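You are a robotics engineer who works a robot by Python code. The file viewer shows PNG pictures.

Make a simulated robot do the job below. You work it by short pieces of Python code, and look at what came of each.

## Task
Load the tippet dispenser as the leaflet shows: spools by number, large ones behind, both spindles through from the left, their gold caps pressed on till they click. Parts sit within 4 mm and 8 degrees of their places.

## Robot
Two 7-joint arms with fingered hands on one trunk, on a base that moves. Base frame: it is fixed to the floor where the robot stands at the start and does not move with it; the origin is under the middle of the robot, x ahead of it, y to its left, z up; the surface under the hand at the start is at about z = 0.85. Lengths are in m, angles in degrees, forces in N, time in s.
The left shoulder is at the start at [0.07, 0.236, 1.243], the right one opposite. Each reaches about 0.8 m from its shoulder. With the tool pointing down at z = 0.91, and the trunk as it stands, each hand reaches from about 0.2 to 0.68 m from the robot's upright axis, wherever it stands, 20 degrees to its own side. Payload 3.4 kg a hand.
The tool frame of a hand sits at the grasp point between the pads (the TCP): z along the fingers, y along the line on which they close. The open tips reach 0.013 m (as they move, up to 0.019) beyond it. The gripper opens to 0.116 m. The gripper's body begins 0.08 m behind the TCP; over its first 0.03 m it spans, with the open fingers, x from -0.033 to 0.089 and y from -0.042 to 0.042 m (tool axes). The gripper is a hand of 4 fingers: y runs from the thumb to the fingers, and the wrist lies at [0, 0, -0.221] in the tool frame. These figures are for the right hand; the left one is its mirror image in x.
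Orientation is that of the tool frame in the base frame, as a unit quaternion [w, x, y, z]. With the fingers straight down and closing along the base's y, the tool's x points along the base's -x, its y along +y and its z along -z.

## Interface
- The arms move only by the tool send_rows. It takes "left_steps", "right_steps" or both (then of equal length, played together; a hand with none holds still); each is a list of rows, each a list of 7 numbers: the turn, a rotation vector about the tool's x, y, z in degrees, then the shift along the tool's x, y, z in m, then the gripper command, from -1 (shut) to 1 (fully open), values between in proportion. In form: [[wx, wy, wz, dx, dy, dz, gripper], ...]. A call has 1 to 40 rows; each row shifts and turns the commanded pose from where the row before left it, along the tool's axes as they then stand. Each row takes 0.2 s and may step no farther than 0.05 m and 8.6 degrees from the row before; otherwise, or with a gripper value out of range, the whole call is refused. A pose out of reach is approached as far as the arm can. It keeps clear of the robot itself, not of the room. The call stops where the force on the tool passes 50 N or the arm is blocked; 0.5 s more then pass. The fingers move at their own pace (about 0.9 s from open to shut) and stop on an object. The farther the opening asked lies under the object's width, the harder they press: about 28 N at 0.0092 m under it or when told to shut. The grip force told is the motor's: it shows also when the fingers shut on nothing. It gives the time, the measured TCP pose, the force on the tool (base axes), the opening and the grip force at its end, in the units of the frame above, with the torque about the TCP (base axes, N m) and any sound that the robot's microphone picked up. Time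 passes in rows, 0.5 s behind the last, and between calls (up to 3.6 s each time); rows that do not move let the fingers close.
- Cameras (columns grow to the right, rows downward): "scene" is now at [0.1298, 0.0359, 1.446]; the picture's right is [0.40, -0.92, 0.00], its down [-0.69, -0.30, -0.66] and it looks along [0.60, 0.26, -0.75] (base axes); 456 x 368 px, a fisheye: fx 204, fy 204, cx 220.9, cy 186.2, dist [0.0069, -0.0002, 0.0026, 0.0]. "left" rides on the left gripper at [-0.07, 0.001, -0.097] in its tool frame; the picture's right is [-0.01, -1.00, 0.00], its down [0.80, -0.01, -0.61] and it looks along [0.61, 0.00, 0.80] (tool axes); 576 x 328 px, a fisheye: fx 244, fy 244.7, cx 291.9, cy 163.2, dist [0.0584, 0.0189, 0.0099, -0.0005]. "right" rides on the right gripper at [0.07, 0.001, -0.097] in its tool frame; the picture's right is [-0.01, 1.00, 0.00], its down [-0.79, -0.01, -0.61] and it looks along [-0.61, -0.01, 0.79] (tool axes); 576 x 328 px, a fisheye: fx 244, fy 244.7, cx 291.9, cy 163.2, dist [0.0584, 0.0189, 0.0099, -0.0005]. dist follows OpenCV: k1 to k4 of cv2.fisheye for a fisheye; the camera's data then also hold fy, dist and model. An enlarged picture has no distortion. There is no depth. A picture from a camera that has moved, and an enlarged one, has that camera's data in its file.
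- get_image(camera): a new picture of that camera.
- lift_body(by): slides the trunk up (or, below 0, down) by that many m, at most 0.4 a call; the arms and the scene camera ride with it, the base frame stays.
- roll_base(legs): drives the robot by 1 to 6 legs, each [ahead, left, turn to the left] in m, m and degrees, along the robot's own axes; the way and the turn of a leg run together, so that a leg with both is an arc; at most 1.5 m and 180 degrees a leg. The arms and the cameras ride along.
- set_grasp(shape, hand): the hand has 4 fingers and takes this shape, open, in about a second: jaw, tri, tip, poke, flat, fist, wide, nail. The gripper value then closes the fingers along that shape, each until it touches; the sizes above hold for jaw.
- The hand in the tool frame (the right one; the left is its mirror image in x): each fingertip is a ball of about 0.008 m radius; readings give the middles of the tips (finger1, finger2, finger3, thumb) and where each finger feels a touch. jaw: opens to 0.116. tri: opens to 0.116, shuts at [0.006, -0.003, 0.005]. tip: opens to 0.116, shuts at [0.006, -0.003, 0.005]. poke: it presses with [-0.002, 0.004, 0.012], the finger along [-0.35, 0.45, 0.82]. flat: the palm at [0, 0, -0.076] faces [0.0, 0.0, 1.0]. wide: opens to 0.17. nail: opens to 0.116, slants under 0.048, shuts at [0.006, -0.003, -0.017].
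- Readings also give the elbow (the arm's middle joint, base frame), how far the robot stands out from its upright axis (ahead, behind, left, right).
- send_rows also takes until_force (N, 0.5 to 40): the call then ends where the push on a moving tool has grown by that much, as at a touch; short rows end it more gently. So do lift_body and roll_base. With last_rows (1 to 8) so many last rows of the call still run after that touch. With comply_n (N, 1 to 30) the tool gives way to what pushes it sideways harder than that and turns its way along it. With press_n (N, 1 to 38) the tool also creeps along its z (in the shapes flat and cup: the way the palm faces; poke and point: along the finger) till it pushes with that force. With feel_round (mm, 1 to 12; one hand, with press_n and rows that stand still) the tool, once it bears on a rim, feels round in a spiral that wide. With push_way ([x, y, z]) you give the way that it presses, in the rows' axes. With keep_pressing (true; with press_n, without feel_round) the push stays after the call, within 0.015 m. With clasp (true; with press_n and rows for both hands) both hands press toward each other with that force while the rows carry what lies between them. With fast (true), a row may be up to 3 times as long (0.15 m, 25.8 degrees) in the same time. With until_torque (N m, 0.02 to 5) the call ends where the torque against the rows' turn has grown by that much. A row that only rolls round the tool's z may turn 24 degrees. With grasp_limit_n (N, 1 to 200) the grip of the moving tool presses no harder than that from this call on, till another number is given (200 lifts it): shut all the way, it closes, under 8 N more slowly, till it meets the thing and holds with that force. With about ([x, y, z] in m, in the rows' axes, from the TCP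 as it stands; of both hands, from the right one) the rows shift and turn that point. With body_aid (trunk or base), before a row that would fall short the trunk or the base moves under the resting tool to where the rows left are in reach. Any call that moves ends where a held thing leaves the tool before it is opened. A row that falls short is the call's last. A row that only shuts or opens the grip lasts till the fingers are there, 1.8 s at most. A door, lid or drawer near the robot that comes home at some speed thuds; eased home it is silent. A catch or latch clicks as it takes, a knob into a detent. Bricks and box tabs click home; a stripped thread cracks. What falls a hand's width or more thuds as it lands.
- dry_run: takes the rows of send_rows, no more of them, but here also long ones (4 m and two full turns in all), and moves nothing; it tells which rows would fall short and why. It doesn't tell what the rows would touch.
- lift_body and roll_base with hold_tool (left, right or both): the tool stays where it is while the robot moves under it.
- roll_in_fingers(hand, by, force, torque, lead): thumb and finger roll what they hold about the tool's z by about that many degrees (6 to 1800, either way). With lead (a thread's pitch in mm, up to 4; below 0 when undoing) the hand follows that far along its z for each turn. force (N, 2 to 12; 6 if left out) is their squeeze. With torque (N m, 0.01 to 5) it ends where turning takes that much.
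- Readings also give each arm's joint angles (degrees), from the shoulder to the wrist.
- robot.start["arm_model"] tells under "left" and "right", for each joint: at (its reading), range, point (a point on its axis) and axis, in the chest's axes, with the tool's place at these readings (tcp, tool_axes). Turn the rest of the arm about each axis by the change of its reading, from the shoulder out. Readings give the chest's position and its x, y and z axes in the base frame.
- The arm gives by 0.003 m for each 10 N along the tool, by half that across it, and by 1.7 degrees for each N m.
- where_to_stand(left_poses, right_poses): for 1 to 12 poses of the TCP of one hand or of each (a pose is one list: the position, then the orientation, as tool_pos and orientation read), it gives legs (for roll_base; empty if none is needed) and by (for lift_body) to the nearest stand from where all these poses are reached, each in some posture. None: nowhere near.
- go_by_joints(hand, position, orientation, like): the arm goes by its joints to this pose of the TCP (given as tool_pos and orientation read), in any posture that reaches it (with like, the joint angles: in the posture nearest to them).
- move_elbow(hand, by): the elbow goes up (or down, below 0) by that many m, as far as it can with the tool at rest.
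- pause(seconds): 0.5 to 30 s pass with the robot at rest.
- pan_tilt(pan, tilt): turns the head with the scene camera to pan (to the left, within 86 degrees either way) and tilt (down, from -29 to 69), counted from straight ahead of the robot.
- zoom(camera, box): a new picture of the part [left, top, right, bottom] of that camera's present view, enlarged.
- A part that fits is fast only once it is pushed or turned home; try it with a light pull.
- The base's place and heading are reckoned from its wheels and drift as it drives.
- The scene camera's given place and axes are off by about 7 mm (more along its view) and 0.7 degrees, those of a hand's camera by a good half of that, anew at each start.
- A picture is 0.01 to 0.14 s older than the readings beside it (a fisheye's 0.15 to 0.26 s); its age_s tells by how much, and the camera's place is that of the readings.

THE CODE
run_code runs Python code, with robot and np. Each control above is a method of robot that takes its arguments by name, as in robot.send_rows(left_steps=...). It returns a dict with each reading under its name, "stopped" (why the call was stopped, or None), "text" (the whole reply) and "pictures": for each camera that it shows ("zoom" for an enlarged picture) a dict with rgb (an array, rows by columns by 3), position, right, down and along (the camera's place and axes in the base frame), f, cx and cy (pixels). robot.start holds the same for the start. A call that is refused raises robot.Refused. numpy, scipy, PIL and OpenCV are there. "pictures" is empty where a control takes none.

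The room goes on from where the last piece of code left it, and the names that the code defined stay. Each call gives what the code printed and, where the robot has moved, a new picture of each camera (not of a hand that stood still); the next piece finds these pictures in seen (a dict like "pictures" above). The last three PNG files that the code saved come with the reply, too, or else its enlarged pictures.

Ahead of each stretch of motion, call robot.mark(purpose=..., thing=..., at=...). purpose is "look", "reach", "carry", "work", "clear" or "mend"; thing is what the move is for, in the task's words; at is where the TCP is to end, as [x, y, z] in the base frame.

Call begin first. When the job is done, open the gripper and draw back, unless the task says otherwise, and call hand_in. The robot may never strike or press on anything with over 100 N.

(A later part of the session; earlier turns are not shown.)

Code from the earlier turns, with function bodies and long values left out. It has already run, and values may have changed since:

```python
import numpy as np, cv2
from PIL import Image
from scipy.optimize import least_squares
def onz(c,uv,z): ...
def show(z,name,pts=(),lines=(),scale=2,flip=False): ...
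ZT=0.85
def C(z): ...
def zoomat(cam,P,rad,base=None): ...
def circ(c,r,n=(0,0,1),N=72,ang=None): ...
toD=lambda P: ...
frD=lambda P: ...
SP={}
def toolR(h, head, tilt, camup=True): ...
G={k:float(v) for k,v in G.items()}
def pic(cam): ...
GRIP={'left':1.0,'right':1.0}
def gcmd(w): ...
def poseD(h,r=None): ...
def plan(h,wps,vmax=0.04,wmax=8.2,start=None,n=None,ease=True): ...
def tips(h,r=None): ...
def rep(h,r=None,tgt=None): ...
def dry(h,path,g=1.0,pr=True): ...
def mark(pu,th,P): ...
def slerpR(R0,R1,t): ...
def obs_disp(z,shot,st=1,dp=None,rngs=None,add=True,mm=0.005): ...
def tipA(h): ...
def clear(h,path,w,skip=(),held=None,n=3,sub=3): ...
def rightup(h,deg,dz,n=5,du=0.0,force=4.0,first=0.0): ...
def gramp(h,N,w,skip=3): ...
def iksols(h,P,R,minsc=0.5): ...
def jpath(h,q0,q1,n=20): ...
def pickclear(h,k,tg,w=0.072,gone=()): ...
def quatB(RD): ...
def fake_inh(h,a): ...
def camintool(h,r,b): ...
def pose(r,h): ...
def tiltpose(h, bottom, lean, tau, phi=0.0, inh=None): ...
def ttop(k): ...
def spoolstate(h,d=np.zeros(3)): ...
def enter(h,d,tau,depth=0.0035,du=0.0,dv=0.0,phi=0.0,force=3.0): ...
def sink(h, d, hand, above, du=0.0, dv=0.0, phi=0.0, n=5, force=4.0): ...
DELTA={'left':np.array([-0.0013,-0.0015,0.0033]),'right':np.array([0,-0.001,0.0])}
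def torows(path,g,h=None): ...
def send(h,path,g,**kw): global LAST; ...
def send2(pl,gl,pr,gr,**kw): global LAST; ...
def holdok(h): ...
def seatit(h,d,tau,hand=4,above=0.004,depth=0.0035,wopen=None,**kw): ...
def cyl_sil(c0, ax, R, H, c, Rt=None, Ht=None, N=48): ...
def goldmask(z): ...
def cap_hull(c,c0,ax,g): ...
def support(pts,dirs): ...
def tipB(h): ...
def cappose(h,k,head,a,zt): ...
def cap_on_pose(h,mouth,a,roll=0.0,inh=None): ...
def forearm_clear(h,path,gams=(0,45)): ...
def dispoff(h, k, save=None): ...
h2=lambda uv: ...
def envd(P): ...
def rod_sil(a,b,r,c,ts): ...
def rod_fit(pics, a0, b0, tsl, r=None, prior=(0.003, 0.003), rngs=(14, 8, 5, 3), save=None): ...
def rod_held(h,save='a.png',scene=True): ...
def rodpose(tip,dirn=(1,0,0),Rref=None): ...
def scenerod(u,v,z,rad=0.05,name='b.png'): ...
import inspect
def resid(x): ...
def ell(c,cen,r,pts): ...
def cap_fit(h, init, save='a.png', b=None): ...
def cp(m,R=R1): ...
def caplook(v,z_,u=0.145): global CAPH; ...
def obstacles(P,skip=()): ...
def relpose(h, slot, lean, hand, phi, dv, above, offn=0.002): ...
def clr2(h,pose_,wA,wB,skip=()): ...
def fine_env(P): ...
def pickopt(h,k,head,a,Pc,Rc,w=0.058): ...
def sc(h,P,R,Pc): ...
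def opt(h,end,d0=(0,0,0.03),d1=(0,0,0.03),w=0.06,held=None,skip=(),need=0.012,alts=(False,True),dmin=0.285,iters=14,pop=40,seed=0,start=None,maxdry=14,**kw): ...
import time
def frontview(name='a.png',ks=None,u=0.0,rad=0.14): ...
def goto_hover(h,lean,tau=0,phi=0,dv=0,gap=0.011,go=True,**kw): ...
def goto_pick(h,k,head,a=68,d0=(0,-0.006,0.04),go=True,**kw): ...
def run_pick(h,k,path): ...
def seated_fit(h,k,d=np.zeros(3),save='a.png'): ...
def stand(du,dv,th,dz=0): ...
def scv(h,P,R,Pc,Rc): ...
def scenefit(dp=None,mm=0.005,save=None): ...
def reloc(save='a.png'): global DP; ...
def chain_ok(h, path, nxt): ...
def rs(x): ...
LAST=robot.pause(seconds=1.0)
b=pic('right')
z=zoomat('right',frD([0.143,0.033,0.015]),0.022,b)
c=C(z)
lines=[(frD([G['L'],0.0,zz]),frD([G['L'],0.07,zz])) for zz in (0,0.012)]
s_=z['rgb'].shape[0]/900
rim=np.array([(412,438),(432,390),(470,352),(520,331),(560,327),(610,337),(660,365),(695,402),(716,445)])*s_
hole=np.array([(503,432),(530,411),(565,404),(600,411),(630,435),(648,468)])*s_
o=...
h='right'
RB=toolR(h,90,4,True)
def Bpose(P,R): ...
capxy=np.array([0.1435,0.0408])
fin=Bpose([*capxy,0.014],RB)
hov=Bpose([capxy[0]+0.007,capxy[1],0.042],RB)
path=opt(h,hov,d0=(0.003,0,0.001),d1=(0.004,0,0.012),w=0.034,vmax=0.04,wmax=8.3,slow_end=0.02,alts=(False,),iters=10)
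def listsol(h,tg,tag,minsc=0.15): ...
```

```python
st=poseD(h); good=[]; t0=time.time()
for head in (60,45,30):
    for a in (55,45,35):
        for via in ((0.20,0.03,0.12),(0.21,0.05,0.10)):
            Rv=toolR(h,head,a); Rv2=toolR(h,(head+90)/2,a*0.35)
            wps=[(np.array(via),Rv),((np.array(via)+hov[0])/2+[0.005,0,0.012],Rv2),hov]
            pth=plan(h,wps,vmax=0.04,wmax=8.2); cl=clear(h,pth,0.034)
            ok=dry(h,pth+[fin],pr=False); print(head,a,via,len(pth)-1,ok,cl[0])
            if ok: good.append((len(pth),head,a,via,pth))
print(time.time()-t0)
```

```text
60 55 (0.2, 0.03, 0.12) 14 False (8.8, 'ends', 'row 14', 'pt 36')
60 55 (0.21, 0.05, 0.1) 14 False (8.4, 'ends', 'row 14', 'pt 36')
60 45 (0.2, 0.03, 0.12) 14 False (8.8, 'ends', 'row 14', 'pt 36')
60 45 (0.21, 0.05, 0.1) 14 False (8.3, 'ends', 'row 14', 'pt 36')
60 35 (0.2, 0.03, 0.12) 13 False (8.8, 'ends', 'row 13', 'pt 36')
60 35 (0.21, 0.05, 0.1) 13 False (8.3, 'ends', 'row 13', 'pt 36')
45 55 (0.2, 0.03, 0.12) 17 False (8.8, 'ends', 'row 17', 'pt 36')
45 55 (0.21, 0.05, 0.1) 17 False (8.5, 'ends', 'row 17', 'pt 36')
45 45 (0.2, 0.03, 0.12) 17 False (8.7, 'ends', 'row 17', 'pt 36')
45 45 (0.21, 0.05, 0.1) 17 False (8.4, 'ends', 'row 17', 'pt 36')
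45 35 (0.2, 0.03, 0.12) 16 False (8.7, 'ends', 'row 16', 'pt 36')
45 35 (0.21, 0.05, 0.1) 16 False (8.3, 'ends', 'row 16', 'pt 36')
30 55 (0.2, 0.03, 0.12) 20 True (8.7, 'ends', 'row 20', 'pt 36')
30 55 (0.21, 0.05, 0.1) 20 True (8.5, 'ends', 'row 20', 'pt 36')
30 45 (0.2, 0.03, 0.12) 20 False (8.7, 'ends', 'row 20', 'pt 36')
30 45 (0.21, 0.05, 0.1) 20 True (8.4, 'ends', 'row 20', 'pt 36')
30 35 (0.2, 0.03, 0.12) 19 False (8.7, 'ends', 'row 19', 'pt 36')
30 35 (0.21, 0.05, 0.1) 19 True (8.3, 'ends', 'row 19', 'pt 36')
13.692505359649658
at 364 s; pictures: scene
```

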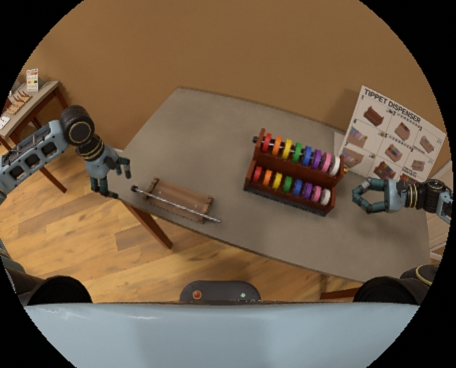

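```python
hov=Bpose([capxy[0]+0.016,capxy[1],0.05],RB); pth=None
for head,a,via in ((30,55,(0.21,0.05,0.10)),(30,45,(0.21,0.05,0.10)),(25,55,(0.21,0.05,0.11)),(30,55,(0.2,0.03,0.12))):
    wps=[(np.array(via),toolR(h,head,a)),((np.array(via)+hov[0])/2+[0.005,0,0.012],toolR(h,(head+90)/2,a*0.35)),hov]
    q=plan(h,wps,vmax=0.04,wmax=8.2)
    if dry(h,q+[fin]): pth=q; break
if pth:
    print(clear(h,pth,0.034),clear(h,pth[:-5],0.034))
    mark('mend','gold cap for the front spindle, dropped',fin[0]); send(h,pth,gramp(h,len(pth)-1,0.034))
    b=pic('right'); zd=zoomat('right',frD([0.12,0.045,0.05]),0.06,b); x,e_,n_,im=obs_disp(zd,'x',add=False); print(x,e_,n_); Image.fromarray(im).resize((900,900)).save('b.png')
    z=zoomat('right',frD([*capxy,0.015]),0.025,b); show(C(z),'a.png',list(circ(frD([*capxy,0.0185]),0.0109,(0,0,1),24)[0]))
```

```text
dry right 21 rows: every row is in reach
[(10.7, 'ends', 'row 20', 'pt 36'), (20.2, 'disp', 'row 20', 'pt 20'), (40.0, 'S7', 'row 20', 'pt 20')] [(37.5, 'disp', 'row 15', 'pt 20'), (44.5, 'ends', 'row 15', 'pt 30'), (53.7, 'S7', 'row 15', 'pt 20')]
right P[0.2018 0.0485 0.0873] open 0.0333 grip 0.0 F[ 0.4 -0.9  0.7] err mm [23.   7.7 34.1] deg [  5.52  17.26 -30.97]
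   q [-12.6, 147.2, -37.6, 127.7, 16.3, 19.1, 170.1] elbow [ 0.282 -0.158  0.556] stopped None t 368.0 []
[ 0.0011  0.0002  0.0016  0.0003  0.0005 -0.0002] 0.203168719061335 42
at 368 s; pictures: scene, right, b.png, a.png
```

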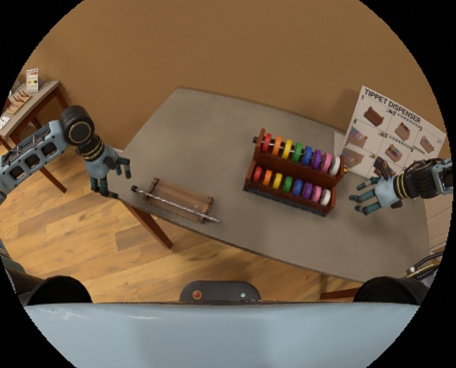

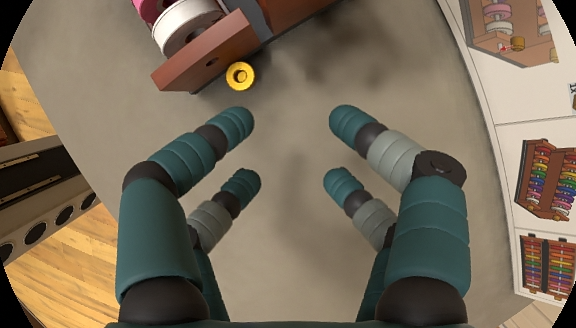

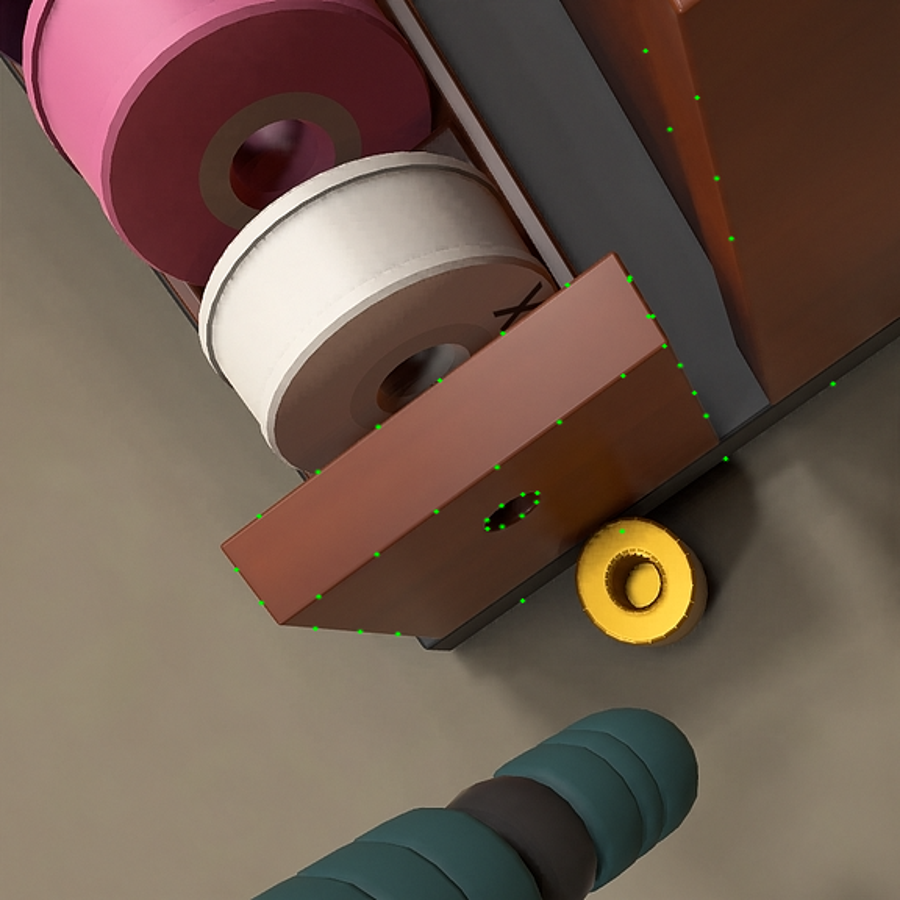

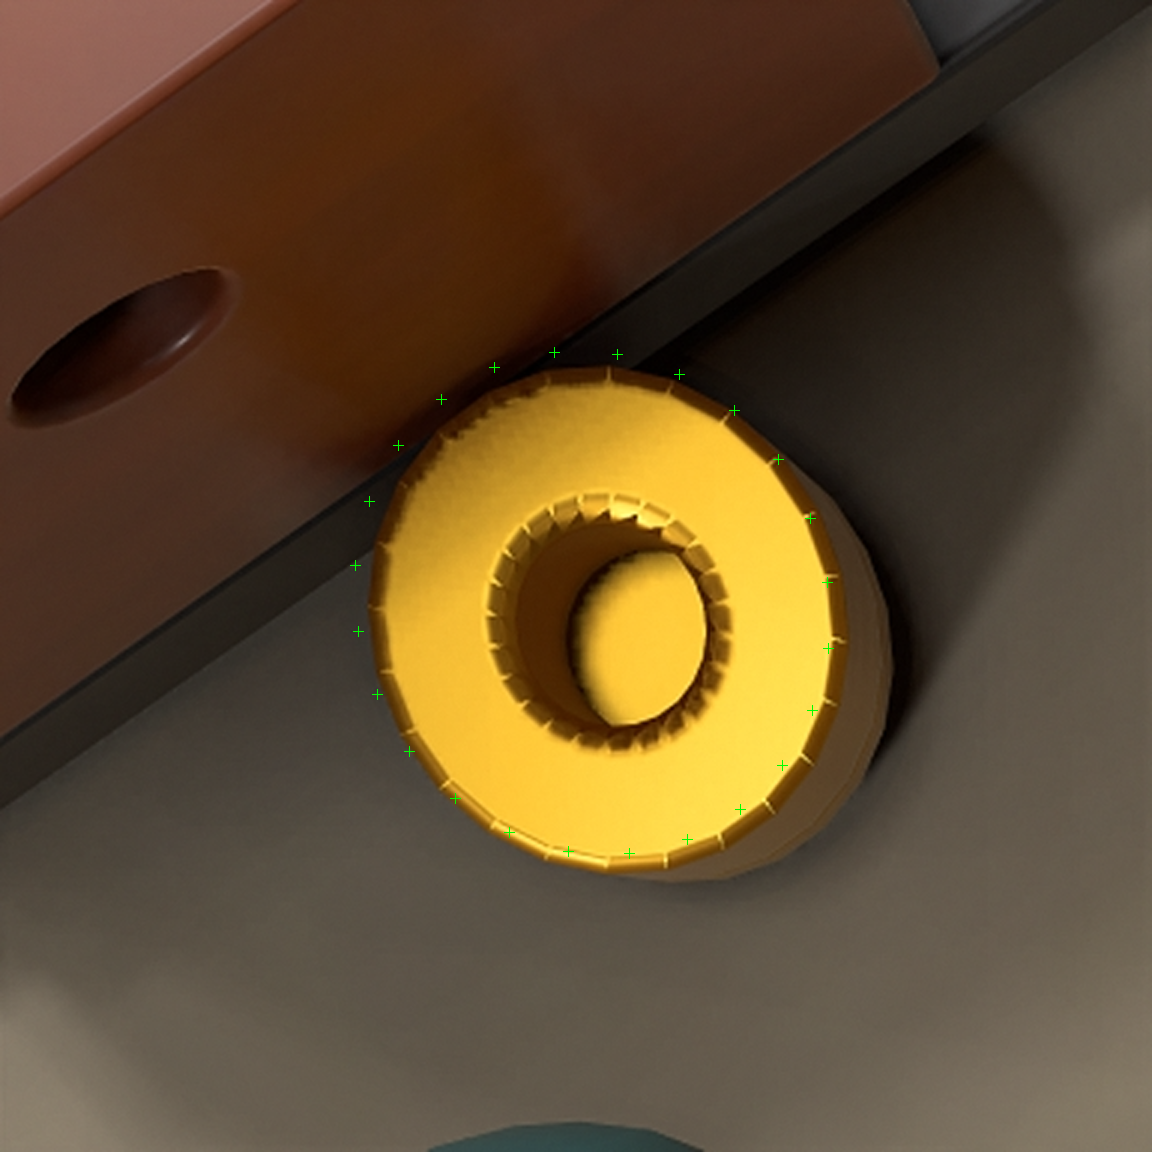

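```python
print(LAST['text'][-700:]); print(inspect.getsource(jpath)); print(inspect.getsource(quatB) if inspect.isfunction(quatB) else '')
q0=np.radians(LAST['right_joint angles']); hov=Bpose([capxy[0]+0.03,capxy[1]-0.005,0.075],RB)
Q,El=iksols(h,*hov,0.3); m=(Q[:,5]<0)&(Q[:,2]<1); Q=Q[m]; El=El[m]
for i in np.argsort(El[:,2])[::2]:
    jp=jpath(h,q0,Q[i]); P=np.array([p for p,R in jp]); print(np.degrees(Q[i]).round(0),round(El[i,2],2),'maxdq %.0f len %.2f'%(np.degrees(np.abs(Q[i]-q0).max()),np.linalg.norm(np.diff(P,axis=0),axis=1).sum()),P.min(0).round(3),P.max(0).round(3),clear(h,jp,0.034)[:2])
```

```text
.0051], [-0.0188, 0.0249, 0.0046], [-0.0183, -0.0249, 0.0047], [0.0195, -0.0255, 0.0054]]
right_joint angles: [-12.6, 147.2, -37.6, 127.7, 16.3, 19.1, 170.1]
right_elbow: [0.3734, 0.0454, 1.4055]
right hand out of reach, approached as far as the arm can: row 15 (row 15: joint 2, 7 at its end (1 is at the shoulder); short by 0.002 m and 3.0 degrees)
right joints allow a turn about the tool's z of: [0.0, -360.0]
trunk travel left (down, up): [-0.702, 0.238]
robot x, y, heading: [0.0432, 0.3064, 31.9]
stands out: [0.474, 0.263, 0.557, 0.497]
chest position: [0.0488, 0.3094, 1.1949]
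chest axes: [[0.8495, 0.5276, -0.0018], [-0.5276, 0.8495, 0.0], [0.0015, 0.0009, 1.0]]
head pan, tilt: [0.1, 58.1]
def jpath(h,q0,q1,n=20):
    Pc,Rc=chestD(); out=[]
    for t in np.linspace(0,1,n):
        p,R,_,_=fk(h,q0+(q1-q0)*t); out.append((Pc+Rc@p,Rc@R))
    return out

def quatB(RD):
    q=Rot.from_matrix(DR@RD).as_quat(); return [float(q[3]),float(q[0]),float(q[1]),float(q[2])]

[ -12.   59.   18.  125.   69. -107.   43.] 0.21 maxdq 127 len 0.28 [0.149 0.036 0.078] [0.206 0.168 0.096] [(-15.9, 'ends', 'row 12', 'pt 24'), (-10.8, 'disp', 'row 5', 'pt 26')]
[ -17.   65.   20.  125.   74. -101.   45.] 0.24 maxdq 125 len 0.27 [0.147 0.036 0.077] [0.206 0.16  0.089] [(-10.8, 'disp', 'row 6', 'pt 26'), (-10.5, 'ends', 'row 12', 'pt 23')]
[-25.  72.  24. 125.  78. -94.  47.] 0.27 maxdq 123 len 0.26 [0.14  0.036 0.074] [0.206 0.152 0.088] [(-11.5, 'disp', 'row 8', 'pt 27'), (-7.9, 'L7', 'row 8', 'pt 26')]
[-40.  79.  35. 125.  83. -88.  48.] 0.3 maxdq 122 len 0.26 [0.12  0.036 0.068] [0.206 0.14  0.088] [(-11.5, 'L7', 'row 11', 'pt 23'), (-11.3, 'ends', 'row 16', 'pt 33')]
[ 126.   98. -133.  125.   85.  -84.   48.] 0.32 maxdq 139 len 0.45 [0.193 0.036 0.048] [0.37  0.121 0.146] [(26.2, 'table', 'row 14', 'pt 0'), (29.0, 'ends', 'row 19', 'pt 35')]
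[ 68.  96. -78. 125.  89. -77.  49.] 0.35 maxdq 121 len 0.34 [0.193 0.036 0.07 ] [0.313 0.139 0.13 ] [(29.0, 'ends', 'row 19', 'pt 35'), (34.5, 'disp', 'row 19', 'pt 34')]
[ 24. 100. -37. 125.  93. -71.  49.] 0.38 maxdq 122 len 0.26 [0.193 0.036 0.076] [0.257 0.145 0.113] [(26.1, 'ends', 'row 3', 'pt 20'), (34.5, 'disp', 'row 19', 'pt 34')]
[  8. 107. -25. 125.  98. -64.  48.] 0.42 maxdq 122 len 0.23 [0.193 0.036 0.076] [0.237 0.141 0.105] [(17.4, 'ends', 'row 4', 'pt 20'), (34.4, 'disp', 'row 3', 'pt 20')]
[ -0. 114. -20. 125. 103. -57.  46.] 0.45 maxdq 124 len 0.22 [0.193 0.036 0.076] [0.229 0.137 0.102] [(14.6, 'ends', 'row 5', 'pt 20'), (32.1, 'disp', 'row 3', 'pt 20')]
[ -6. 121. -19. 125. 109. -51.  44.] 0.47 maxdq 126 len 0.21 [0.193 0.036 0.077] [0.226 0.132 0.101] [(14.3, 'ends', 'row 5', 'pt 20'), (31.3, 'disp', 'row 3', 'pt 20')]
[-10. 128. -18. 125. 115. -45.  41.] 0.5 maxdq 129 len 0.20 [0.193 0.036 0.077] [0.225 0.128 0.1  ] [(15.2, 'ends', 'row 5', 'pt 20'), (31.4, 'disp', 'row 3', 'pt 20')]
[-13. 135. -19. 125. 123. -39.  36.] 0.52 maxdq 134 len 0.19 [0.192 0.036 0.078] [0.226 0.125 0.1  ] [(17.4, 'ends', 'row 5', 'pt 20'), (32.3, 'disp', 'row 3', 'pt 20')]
at 368 s; pictures: none, as the robot has not moved
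```

```python
i=np.argmin(np.abs(np.degrees(Q[:,0])-38)); jp=jpath(h,q0,Q[i],30); print(np.degrees(Q[i]).round(0),clear(h,jp,0.034,n=4))
pr_=hov[0]-hov[1]@DELTA[h]
mark('mend','gold cap for the front spindle, dropped',fin[0])
LAST=robot.go_by_joints(hand=h,position=[float(x) for x in frD(pr_)],orientation=quatB(hov[1]),like=[float(x) for x in np.degrees(Q[i])]); rep(h,tgt=hov)
b=pic('right'); zd=zoomat('right',frD([0.12,0.045,0.05]),0.06,b); x,e_,n_,im=obs_disp(zd,'x',add=False); print(x,e_,n_); Image.fromarray(im).resize((900,900)).save('b.png')
z=zoomat('right',frD([*capxy,0.015]),0.025,b); show(C(z),'a.png',list(circ(frD([*capxy,0.0185]),0.0109,(0,0,1),24)[0]))
```

```text
[ 40.  98. -52. 125.  91. -74.  49.] [(29.0, 'ends', 'row 29', 'pt 35'), (34.5, 'disp', 'row 29', 'pt 34'), (55.2, 'S7', 'row 29', 'pt 20'), (55.6, 'L7', 'row 29', 'pt 35')]
right P[0.1925 0.0364 0.0766] open 0.0334 grip 0.1 F[-0.5 -0.1 -0.7] err mm [-0.3  0.6 -1.6] deg [-0.12 -0.08 -0.1 ]
   q [40.2, 98.2, -52.4, 124.4, 91.1, -73.6, 48.4] elbow [ 0.413 -0.182  0.37 ] stopped None t 370.7 []
[ 0.0015  0.0016 -0.001  -0.0001 -0.0011 -0.0008] 0.47500483714240344 40
at 371 s; pictures: scene, right, b.png, a.png
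```

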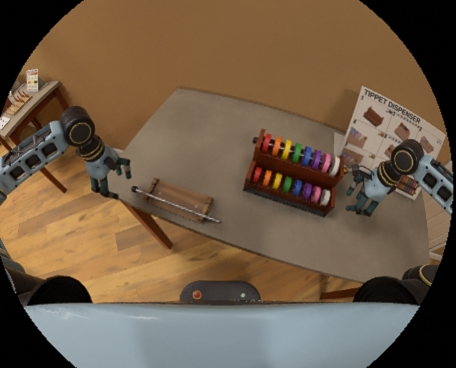

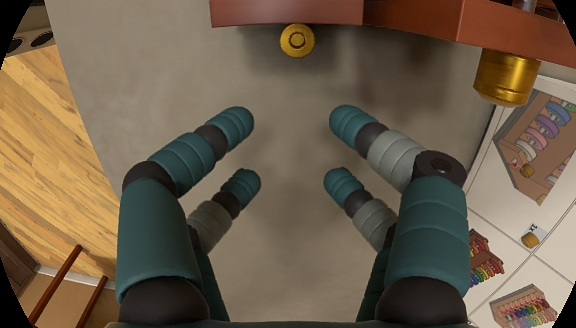

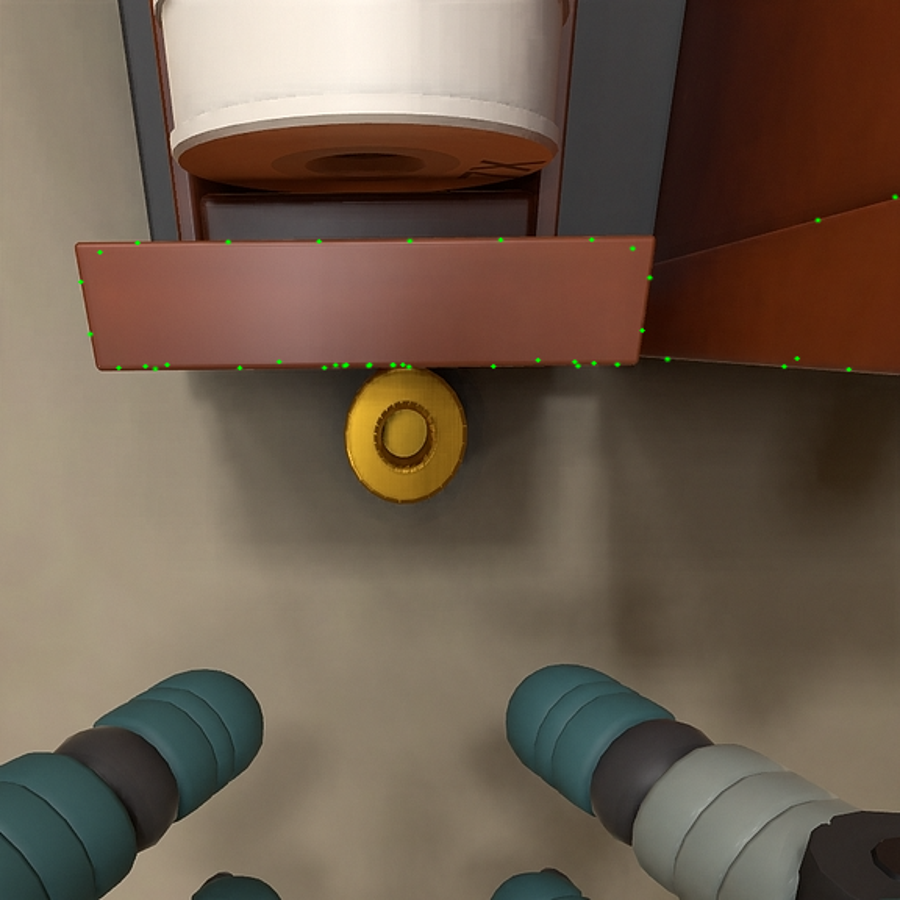

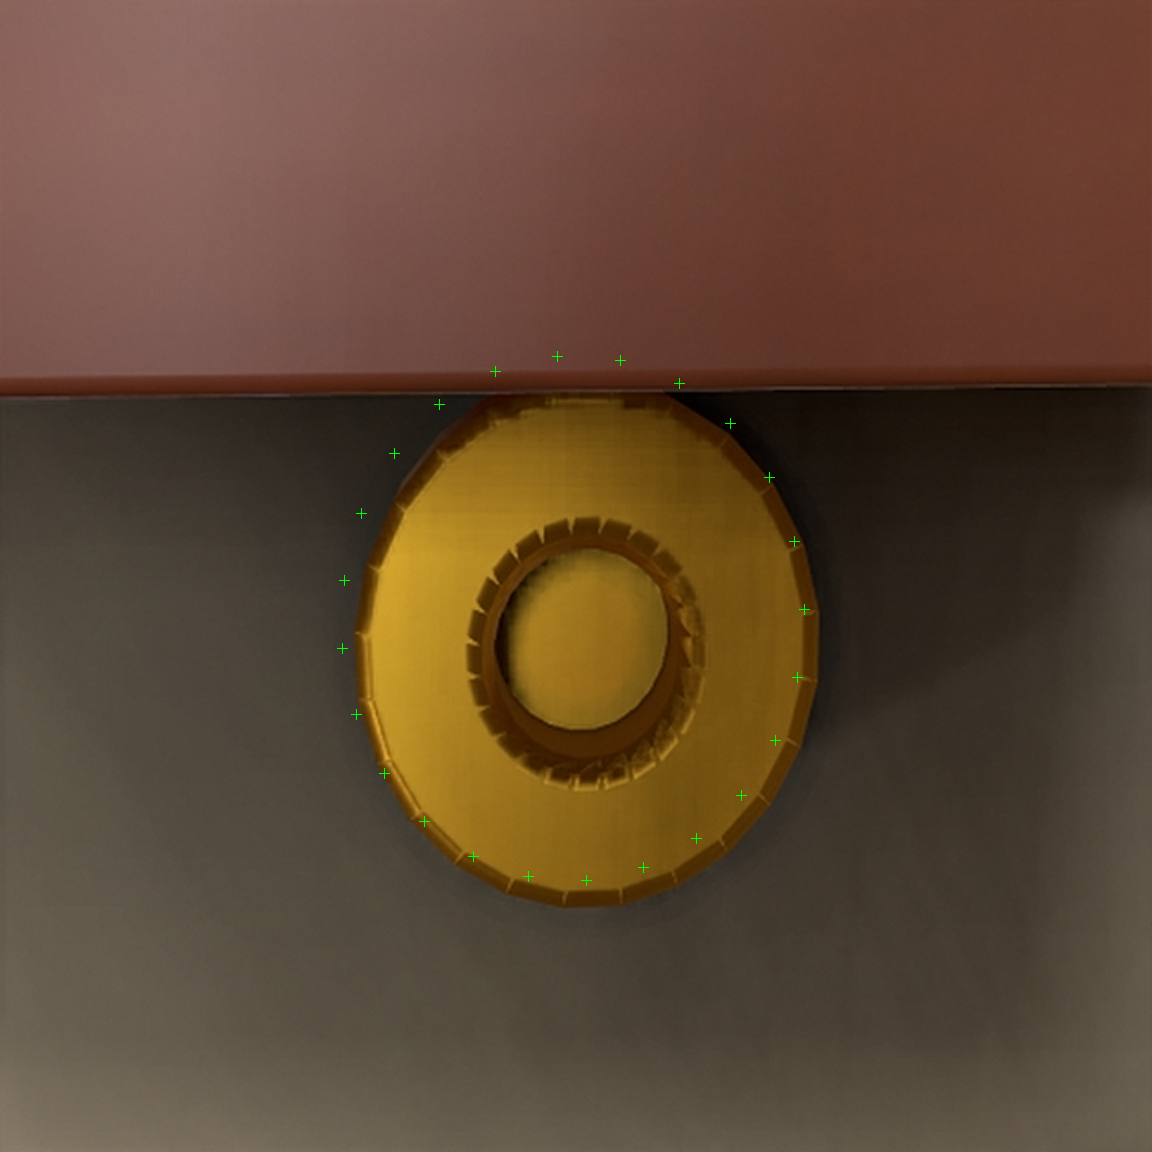

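```python
capxy=np.array([0.1447,0.0415]); p,R=poseD(h)
fin=Bpose([*capxy,0.0138],RB)
path=plan(h,[Bpose([capxy[0]+0.014,capxy[1]-0.001,0.04],RB),Bpose([capxy[0]+0.004,capxy[1],0.02],RB)],vmax=0.025)
send(h,path,GRIP[h])
p,R=poseD(h); print(tips(h)); zd=zoomat('right',frD([0.12,0.045,0.06]),0.06,pic('right')); x,e_,n_,im=obs_disp(zd,'x',add=False); print(x,e_,n_); Image.fromarray(im).resize((900,900)).save('b.png')
z=zoomat('right',frD([*capxy,0.015]),0.03,pic('right')); show(C(z),'a.png',list(circ(frD([*capxy,0.0185]),0.0109,(0,0,1),24)[0]))
```

```text
right P[0.1671 0.0425 0.0241] open 0.0334 grip 0.0 F[ 0.   0.5 -0.5] err mm [-0.9  1.   1. ] deg [-0.08 -0.24 -0.11]
   q [36.2, 88.6, -54.9, 120.8, 81.5, -71.4, 53.2] elbow [ 0.401 -0.155  0.329] stopped None t 371.8 []
[[0.1474 0.0677 0.0203]
 [0.1856 0.0674 0.0183]
 [0.185  0.0176 0.0183]
 [0.1472 0.0171 0.0201]]
[-0.0023  0.0007 -0.0038 -0.0001 -0.0002  0.0001] 0.11753940378238091 28
at 372 s; pictures: scene, right, b.png, a.png
```

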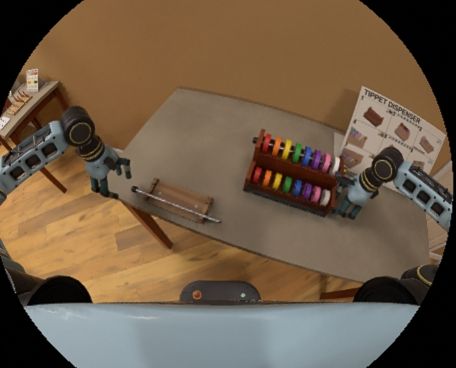

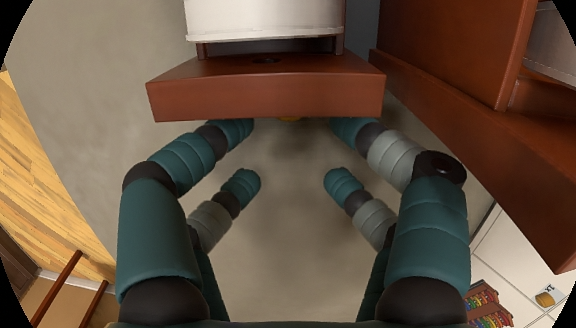

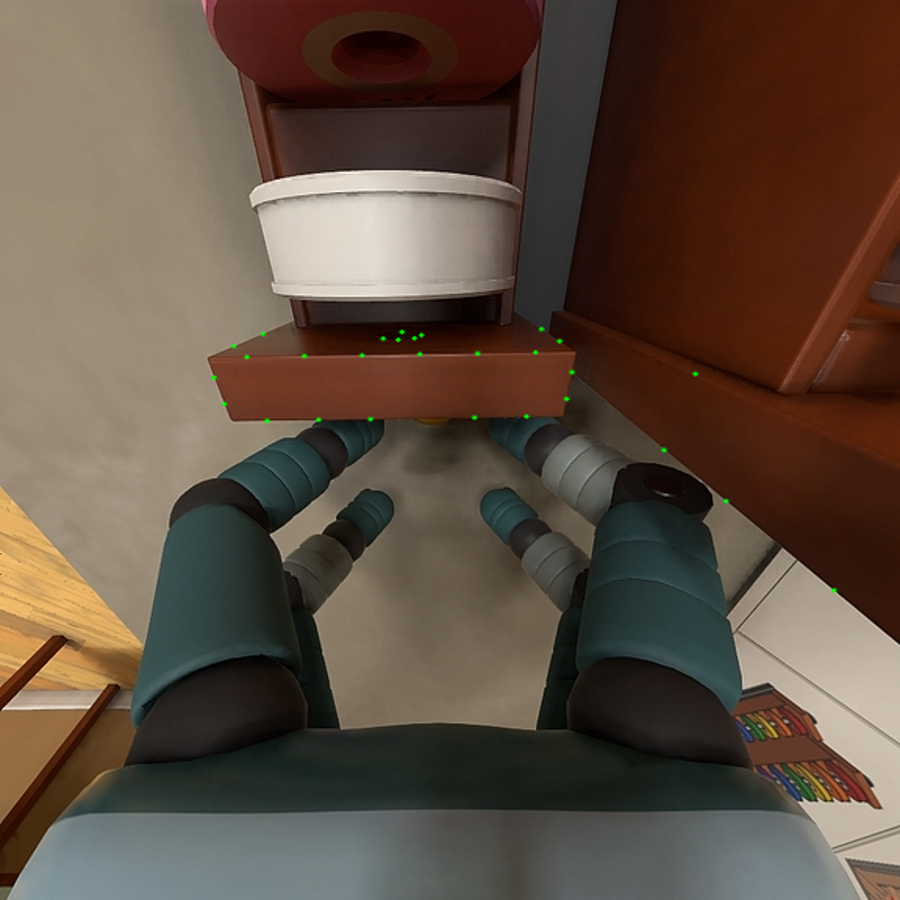

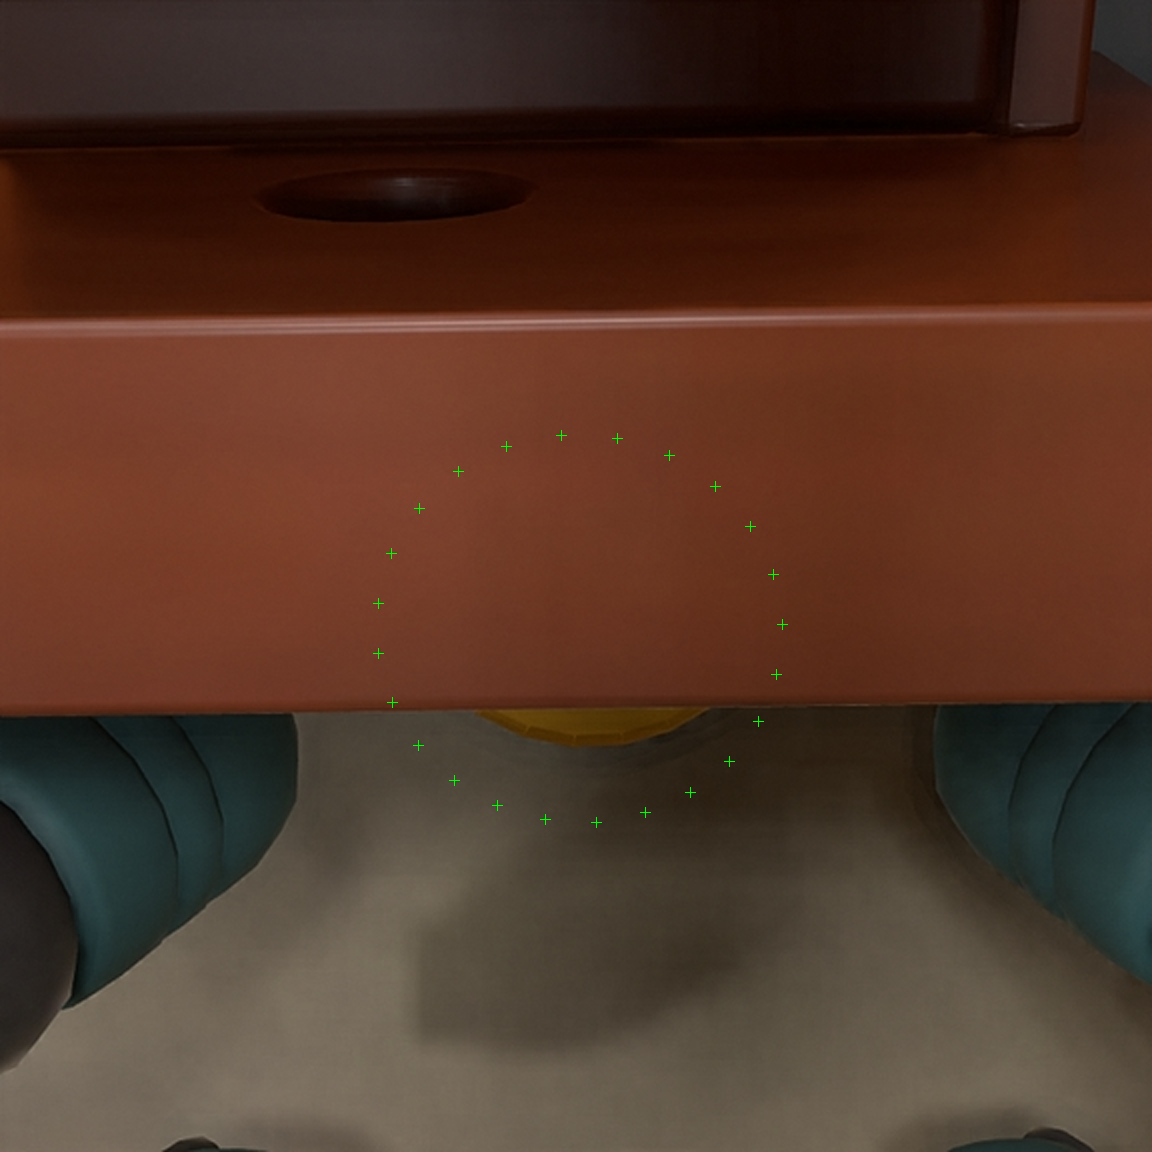

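```python
capxy=np.array([0.1444,0.0412]); fin=Bpose([*capxy,0.0138],RB); p,R=poseD(h)
mid=((p+fin[0])/2+[-0.0005,0,0],RB)
send(h,[(p,R),mid,fin,fin],gcmd(0.030),until_force=4)
if not LAST['stopped']:
    p=poseD(h); send(h,[p,p,p],-1.0,grasp_limit_n=8)
    t=LAST.get('right_touch'); print(tips(h))
    if t and t[0] and t[3]:
        p,R=poseD(h); send(h,[(p,R),(p+[0.006,0,0.0015],R),(p+[0.02,0,0.002],R),(p+[0.036,0,0.002],R),(p+[0.048,0,0.001],R),(p+[0.05,0,0],R),(p+[0.05,0,0],R)],-1.0)
z=zoomat('right',frD(tips(h)[[0,3]].mean(0)),0.03,pic('right')); show(C(z),'a.png',list(circ(frD([*tips(h)[[0,3]].mean(0)[:2],0.0185]),0.0109,(0,0,1),24)[0]))
```

```text
right P[0.1643 0.0403 0.0174] open 0.0287 grip 0.1 F[-0.4  0.3 -0.5] err mm [ 0.6 -0.9  0.5] deg [0.08 0.3  0.28]
   q [35.5, 88.2, -55.4, 120.9, 80.7, -70.2, 53.3] elbow [ 0.402 -0.153  0.331] stopped None t 372.7 []
right P[0.1642 0.0401 0.0175] open 0.0124 grip 0.2 F[-0.5  0.2 -1.2] err mm [-0.1 -0.2  0.1] deg [ 0.02  0.02 -0.  ]
   q [35.5, 88.3, -55.4, 121.0, 80.7, -70.1, 53.3] elbow [ 0.402 -0.153  0.331] stopped None t 374.2 [('right_touch', [[0.0179, 0.0108, 0.0042], None, None, [0.0189, -0.0097, 0.0044]])]
[[0.1446 0.0579 0.0142]
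 [0.183  0.0465 0.0111]
 [0.1828 0.0309 0.0116]
 [0.1444 0.0228 0.0143]]
right P[0.2141 0.04   0.017 ] open 0.0108 grip 8.1 F[-0.1 -0.6 -0.2] err mm [-0.1 -0.1 -0.5] deg [-0.14 -0.08  0.  ]
   q [33.6, 96.8, -57.3, 119.0, 86.6, -63.5, 44.2] elbow [ 0.41  -0.178  0.361] stopped None t 375.7 [('right_touch', [[0.0177, 0.0102, 0.0044], None, None, [0.0186, -0.0097, 0.0041]])]
at 376 s; pictures: scene, right, a.png
```

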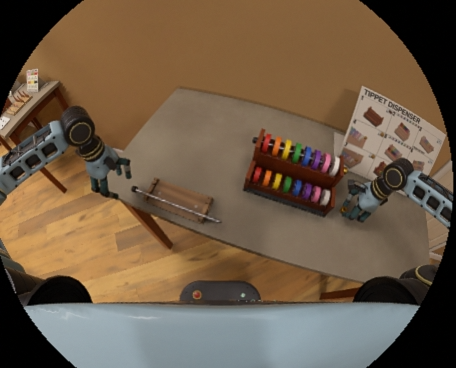

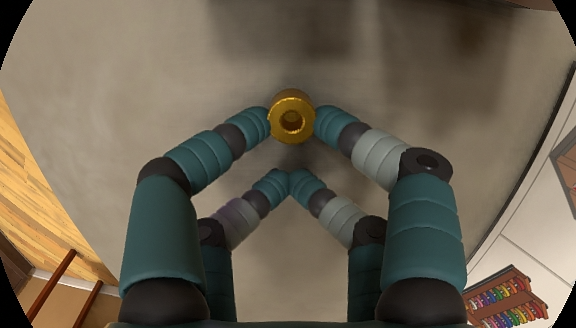

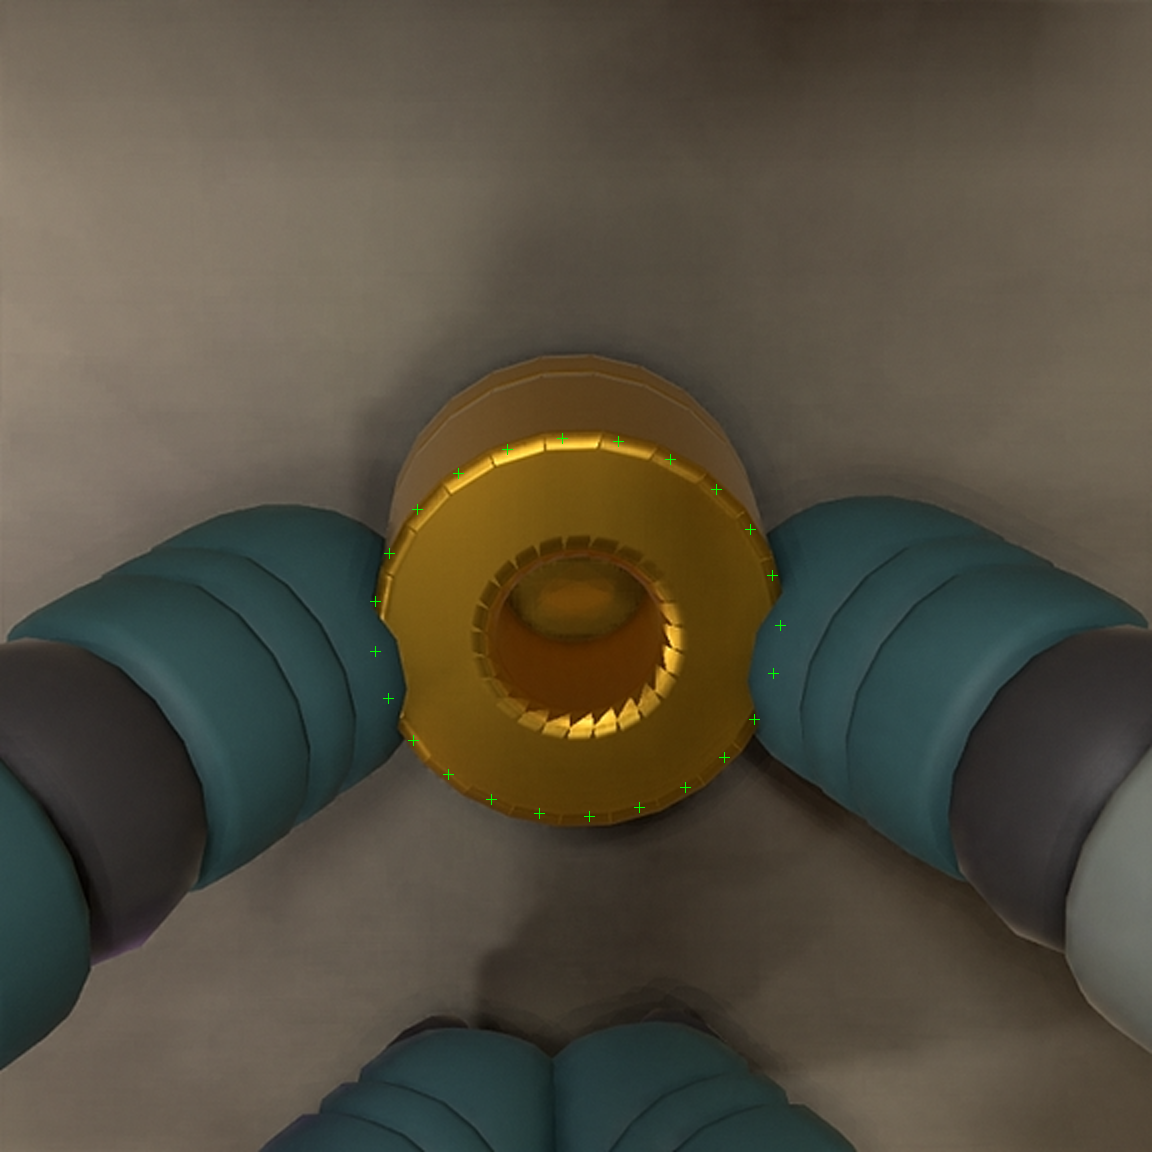

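```python
capxy=tips(h)[[0,3]].mean(0)[:2]; print(capxy); p,R=poseD(h); A0=p+R@tipA(h)
def swing(A0,R0,A1,R1,n,hump=0.003):
    out=[]
    for f in np.linspace(0,1,n+1):
        Ri=slerpR(R0,R1,f); A=A0+(A1-A0)*f+[0,0,hump*np.sin(np.pi*f)]; out.append((A-Ri@tipA(h),Ri))
    return out
for head in (90,80,70,60):
    R1=toolR(h,head,71); path=swing(A0,R,np.r_[capxy,0.0125],R1,10); 
    if dry(h,path): break
print(head,clear(h,path,0.038,n=3))
```

```text
[0.1949 0.0409]
dry right 10 rows: right hand would fall short: row 10 (row 10: joint 3, 5 at its end (1 is at the shoulder); short by 0.001 m and 6.0 degrees; another posture of the arm reaches the last pose; with body_aid the robot looks for a place from which the rows are in reach)
dry right 10 rows: every row is in reach
80 [(4.1, 'table', 'row 1', 'pt 0'), (28.3, 'disp', 'row 1', 'pt 55'), (46.0, 'ends', 'row 1', 'pt 37')]
at 376 s; pictures: scene
```

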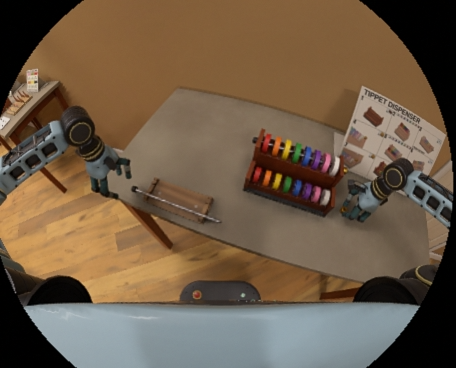

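```python
R1=toolR(h,72,71); path=swing(A0,R,np.r_[capxy,0.0125],R1,10); path.append(path[-1])
if dry(h,path):
    mark('mend','gold cap for the front spindle, laying it on its side',path[-1][0])
    pp=poseD(h); send(h,[pp,pp],gcmd(0.038),grasp_limit_n=200)
    path[0]=poseD(h); send(h,path,gcmd(0.038))
    print(tips(h)[[1,2]].mean(0))
    z=zoomat('right',frD([*capxy,0.01]),0.025,pic('right')); show(C(z),'a.png',list(circ(frD([*capxy,0.0185]),0.0109,(0,0,1),24)[0])+list(circ(frD([*capxy,0.0024]),0.0109,(0,0,1),24)[0]))
```

```text
dry right 11 rows: every row is in reach
right P[0.214  0.0399 0.017 ] open 0.0380 grip 0.1 F[-0.2 -0.9  0.5] err mm [-0.1 -0.2  0. ] deg [ 0.01 -0.    0.  ]
   q [33.6, 96.8, -57.3, 119.0, 86.6, -63.5, 44.2] elbow [ 0.41  -0.178  0.361] stopped None t 377.0 []
right P[0.1929 0.0407 0.0358] open 0.0380 grip 0.0 F[-0.4  0.2 -0.6] err mm [ 0.1 -0.9  4. ] deg [ 0.19 -0.06 -0.05]
   q [109.9, 114.5, -145.5, 98.9, 165.0, -53.3, -30.0] elbow [ 0.425 -0.268  0.285] stopped None t 379.7 []
[0.1944 0.0399 0.016 ]
at 380 s; pictures: scene, right, a.png
```

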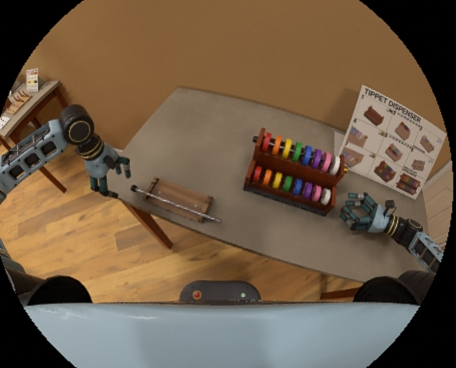

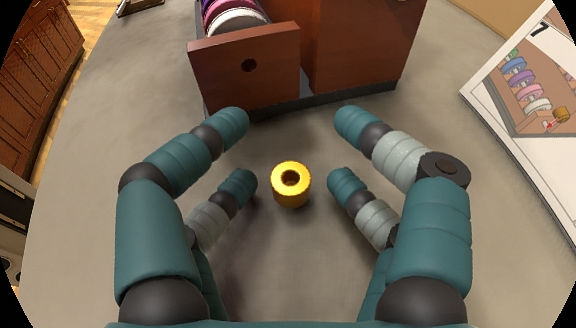

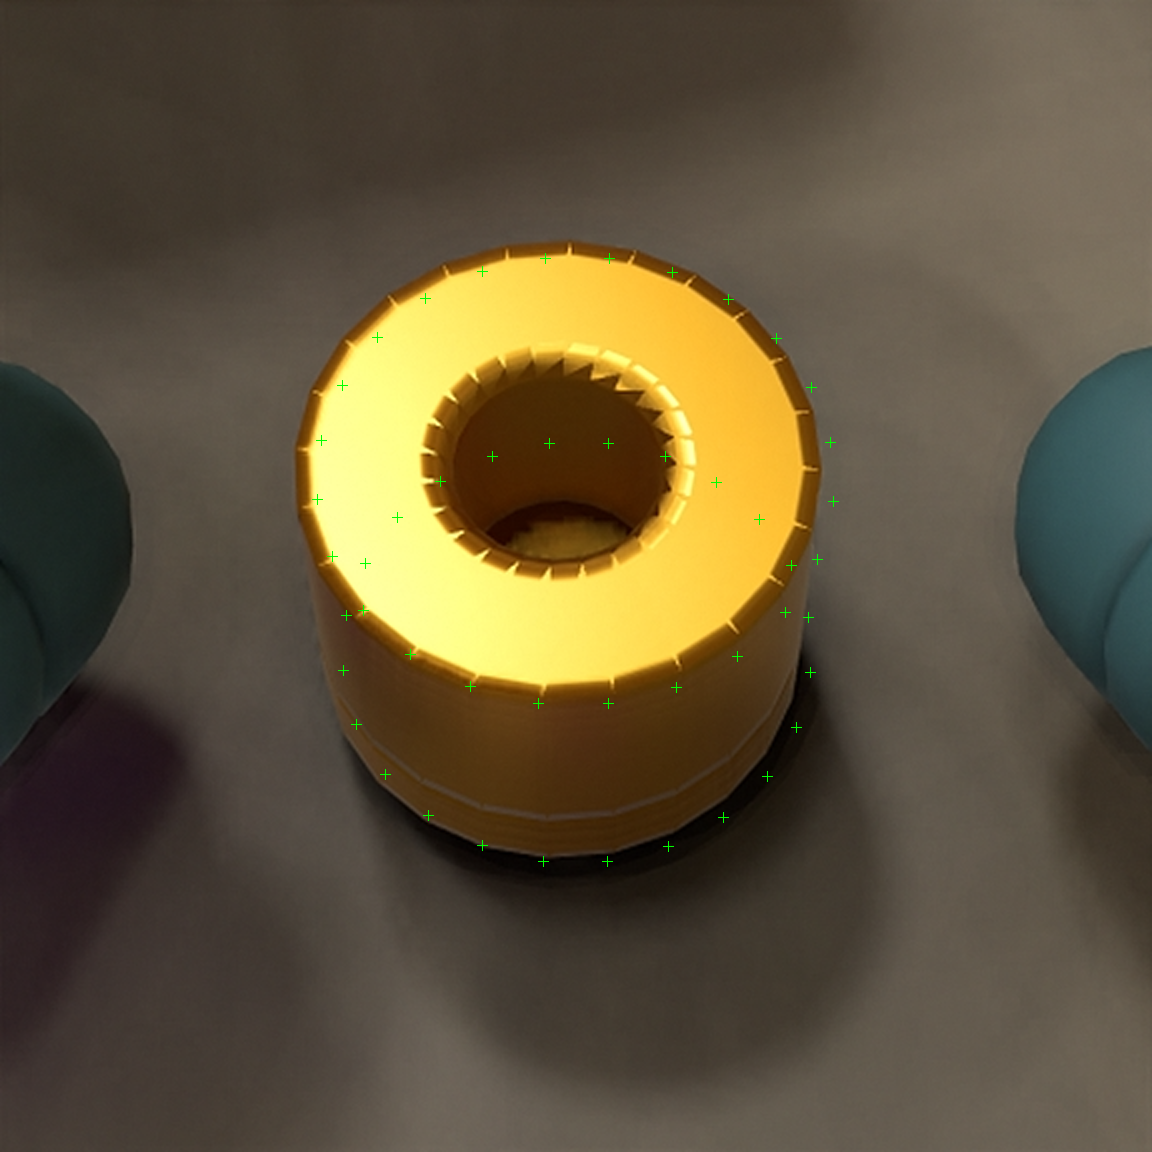

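```python
print([l for l in LAST['text'].split('\n') if 'reach' in l or 'allow' in l]); cmd=path[-1]
capxy=np.array([0.1944,0.0401])
for head in (62,55,48):
    R1=toolR(h,head,71); tg=(np.r_[capxy,0.0108]-R1@tipA(h),R1); pth=plan(h,[tg],start=cmd,n=3); dry(h,pth); listsol(h,tg,head)
print(robot.dry_run(right_steps=[[0,0,0,0,0,0,GRIP[h]]])['text']); print(frD(tips(h)).round(4))
```

```text
["right joints allow a turn about the tool's z of: [0.0, 0.0]"]
dry right 3 rows: every row is in reach
62
    1 [([-59, 47, 34, 106, -37, 48, 166], 0.23), ([6, 103, -71, 106, 45, 51, 107], 0.38), ([-52, 121, -35, 106, 73, 72, 93], 0.4)]
    -1 [([-8, -1, 60, 106, 80, -103, 8], 0.07), ([-56, 45, 34, 106, 139, -50, -10], 0.22), ([-52, 121, -35, 106, -107, -72, -87], 0.4)]
dry right 3 rows: every row is in reach
55
    1 [([-62, 44, 34, 111, -36, 40, 167], 0.24), ([12, 104, -79, 111, 55, 49, 99], 0.38), ([-50, 121, -36, 111, 81, 72, 88], 0.41)]
    -1 [([-14, -3, 58, 111, 82, -94, 10], 0.07), ([-62, 44, 34, 111, 144, -40, -13], 0.24), ([-50, 121, -36, 111, -99, -72, -92], 0.41)]
dry right 3 rows: every row is in reach
48
    1 [([-14, -9, 60, 116, -102, 90, -169], 0.07), ([65, 108, -123, 116, 49, 36, 100], 0.36), ([-50, 121, -37, 116, 89, 72, 83], 0.41)]
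    -1 [([-14, -9, 60, 116, 78, -90, 11], 0.07), ([91, 118, -141, 116, -157, -28, -61], 0.32), ([-50, 121, -37, 116, -91, -72, -97], 0.41)]
every row is in reach
right fingertips at the last pose, as now bent (base frame): [[0.58, 0.18, 0.899], [0.578, 0.168, 0.863], [0.525, 0.174, 0.863], [0.526, 0.185, 0.899]]
[[0.5779 0.1803 0.9018]
 [0.5764 0.1681 0.8661]
 [0.5226 0.1742 0.8654]
 [0.5245 0.1862 0.9019]]
at 380 s; pictures: scene
```

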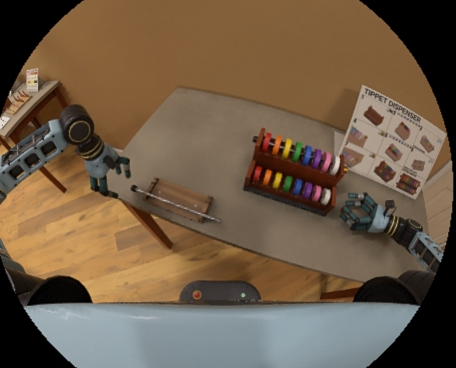

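```python
R1=toolR(h,74,65); tg=(np.r_[capxy,0.0108]-R1@tipA(h),R1); pth=plan(h,[tg],start=cmd,n=2); pth.append(pth[-1])
if dry(h,pth):
    send(h,pth,gcmd(0.031)); A=tips(h)[[1,2]].mean(0); print(A,robot.dry_run(right_steps=[[0,0,0,0,0,0,GRIP[h]]])['text'],frD(tips(h)).round(4))
    z=zoomat('right',frD([*capxy,0.01]),0.025,pic('right')); show(C(z),'a.png',list(circ(frD([*A[:2],0.0185]),0.0109,(0,0,1),24)[0]))
```

```text
dry right 3 rows: every row is in reach
right P[0.1883 0.0414 0.0313] open 0.0305 grip 0.0 F[1.4 0.1 0.1] err mm [-2.   0.1  1.5] deg [0.03 0.17 0.09]
   q [108.5, 113.5, -142.0, 100.8, 156.8, -51.1, -22.7] elbow [ 0.431 -0.265  0.297] stopped None t 380.7 []
[0.1917 0.0404 0.0121] every row is in reach
right fingertips at the last pose, as now bent (base frame): [[0.575, 0.185, 0.895], [0.574, 0.169, 0.861], [0.527, 0.173, 0.861], [0.529, 0.189, 0.895]] [[0.5745 0.188  0.896 ]
 [0.5731 0.1726 0.8618]
 [0.5258 0.1752 0.8618]
 [0.5272 0.1919 0.8959]]
at 381 s; pictures: scene, right, a.png
```

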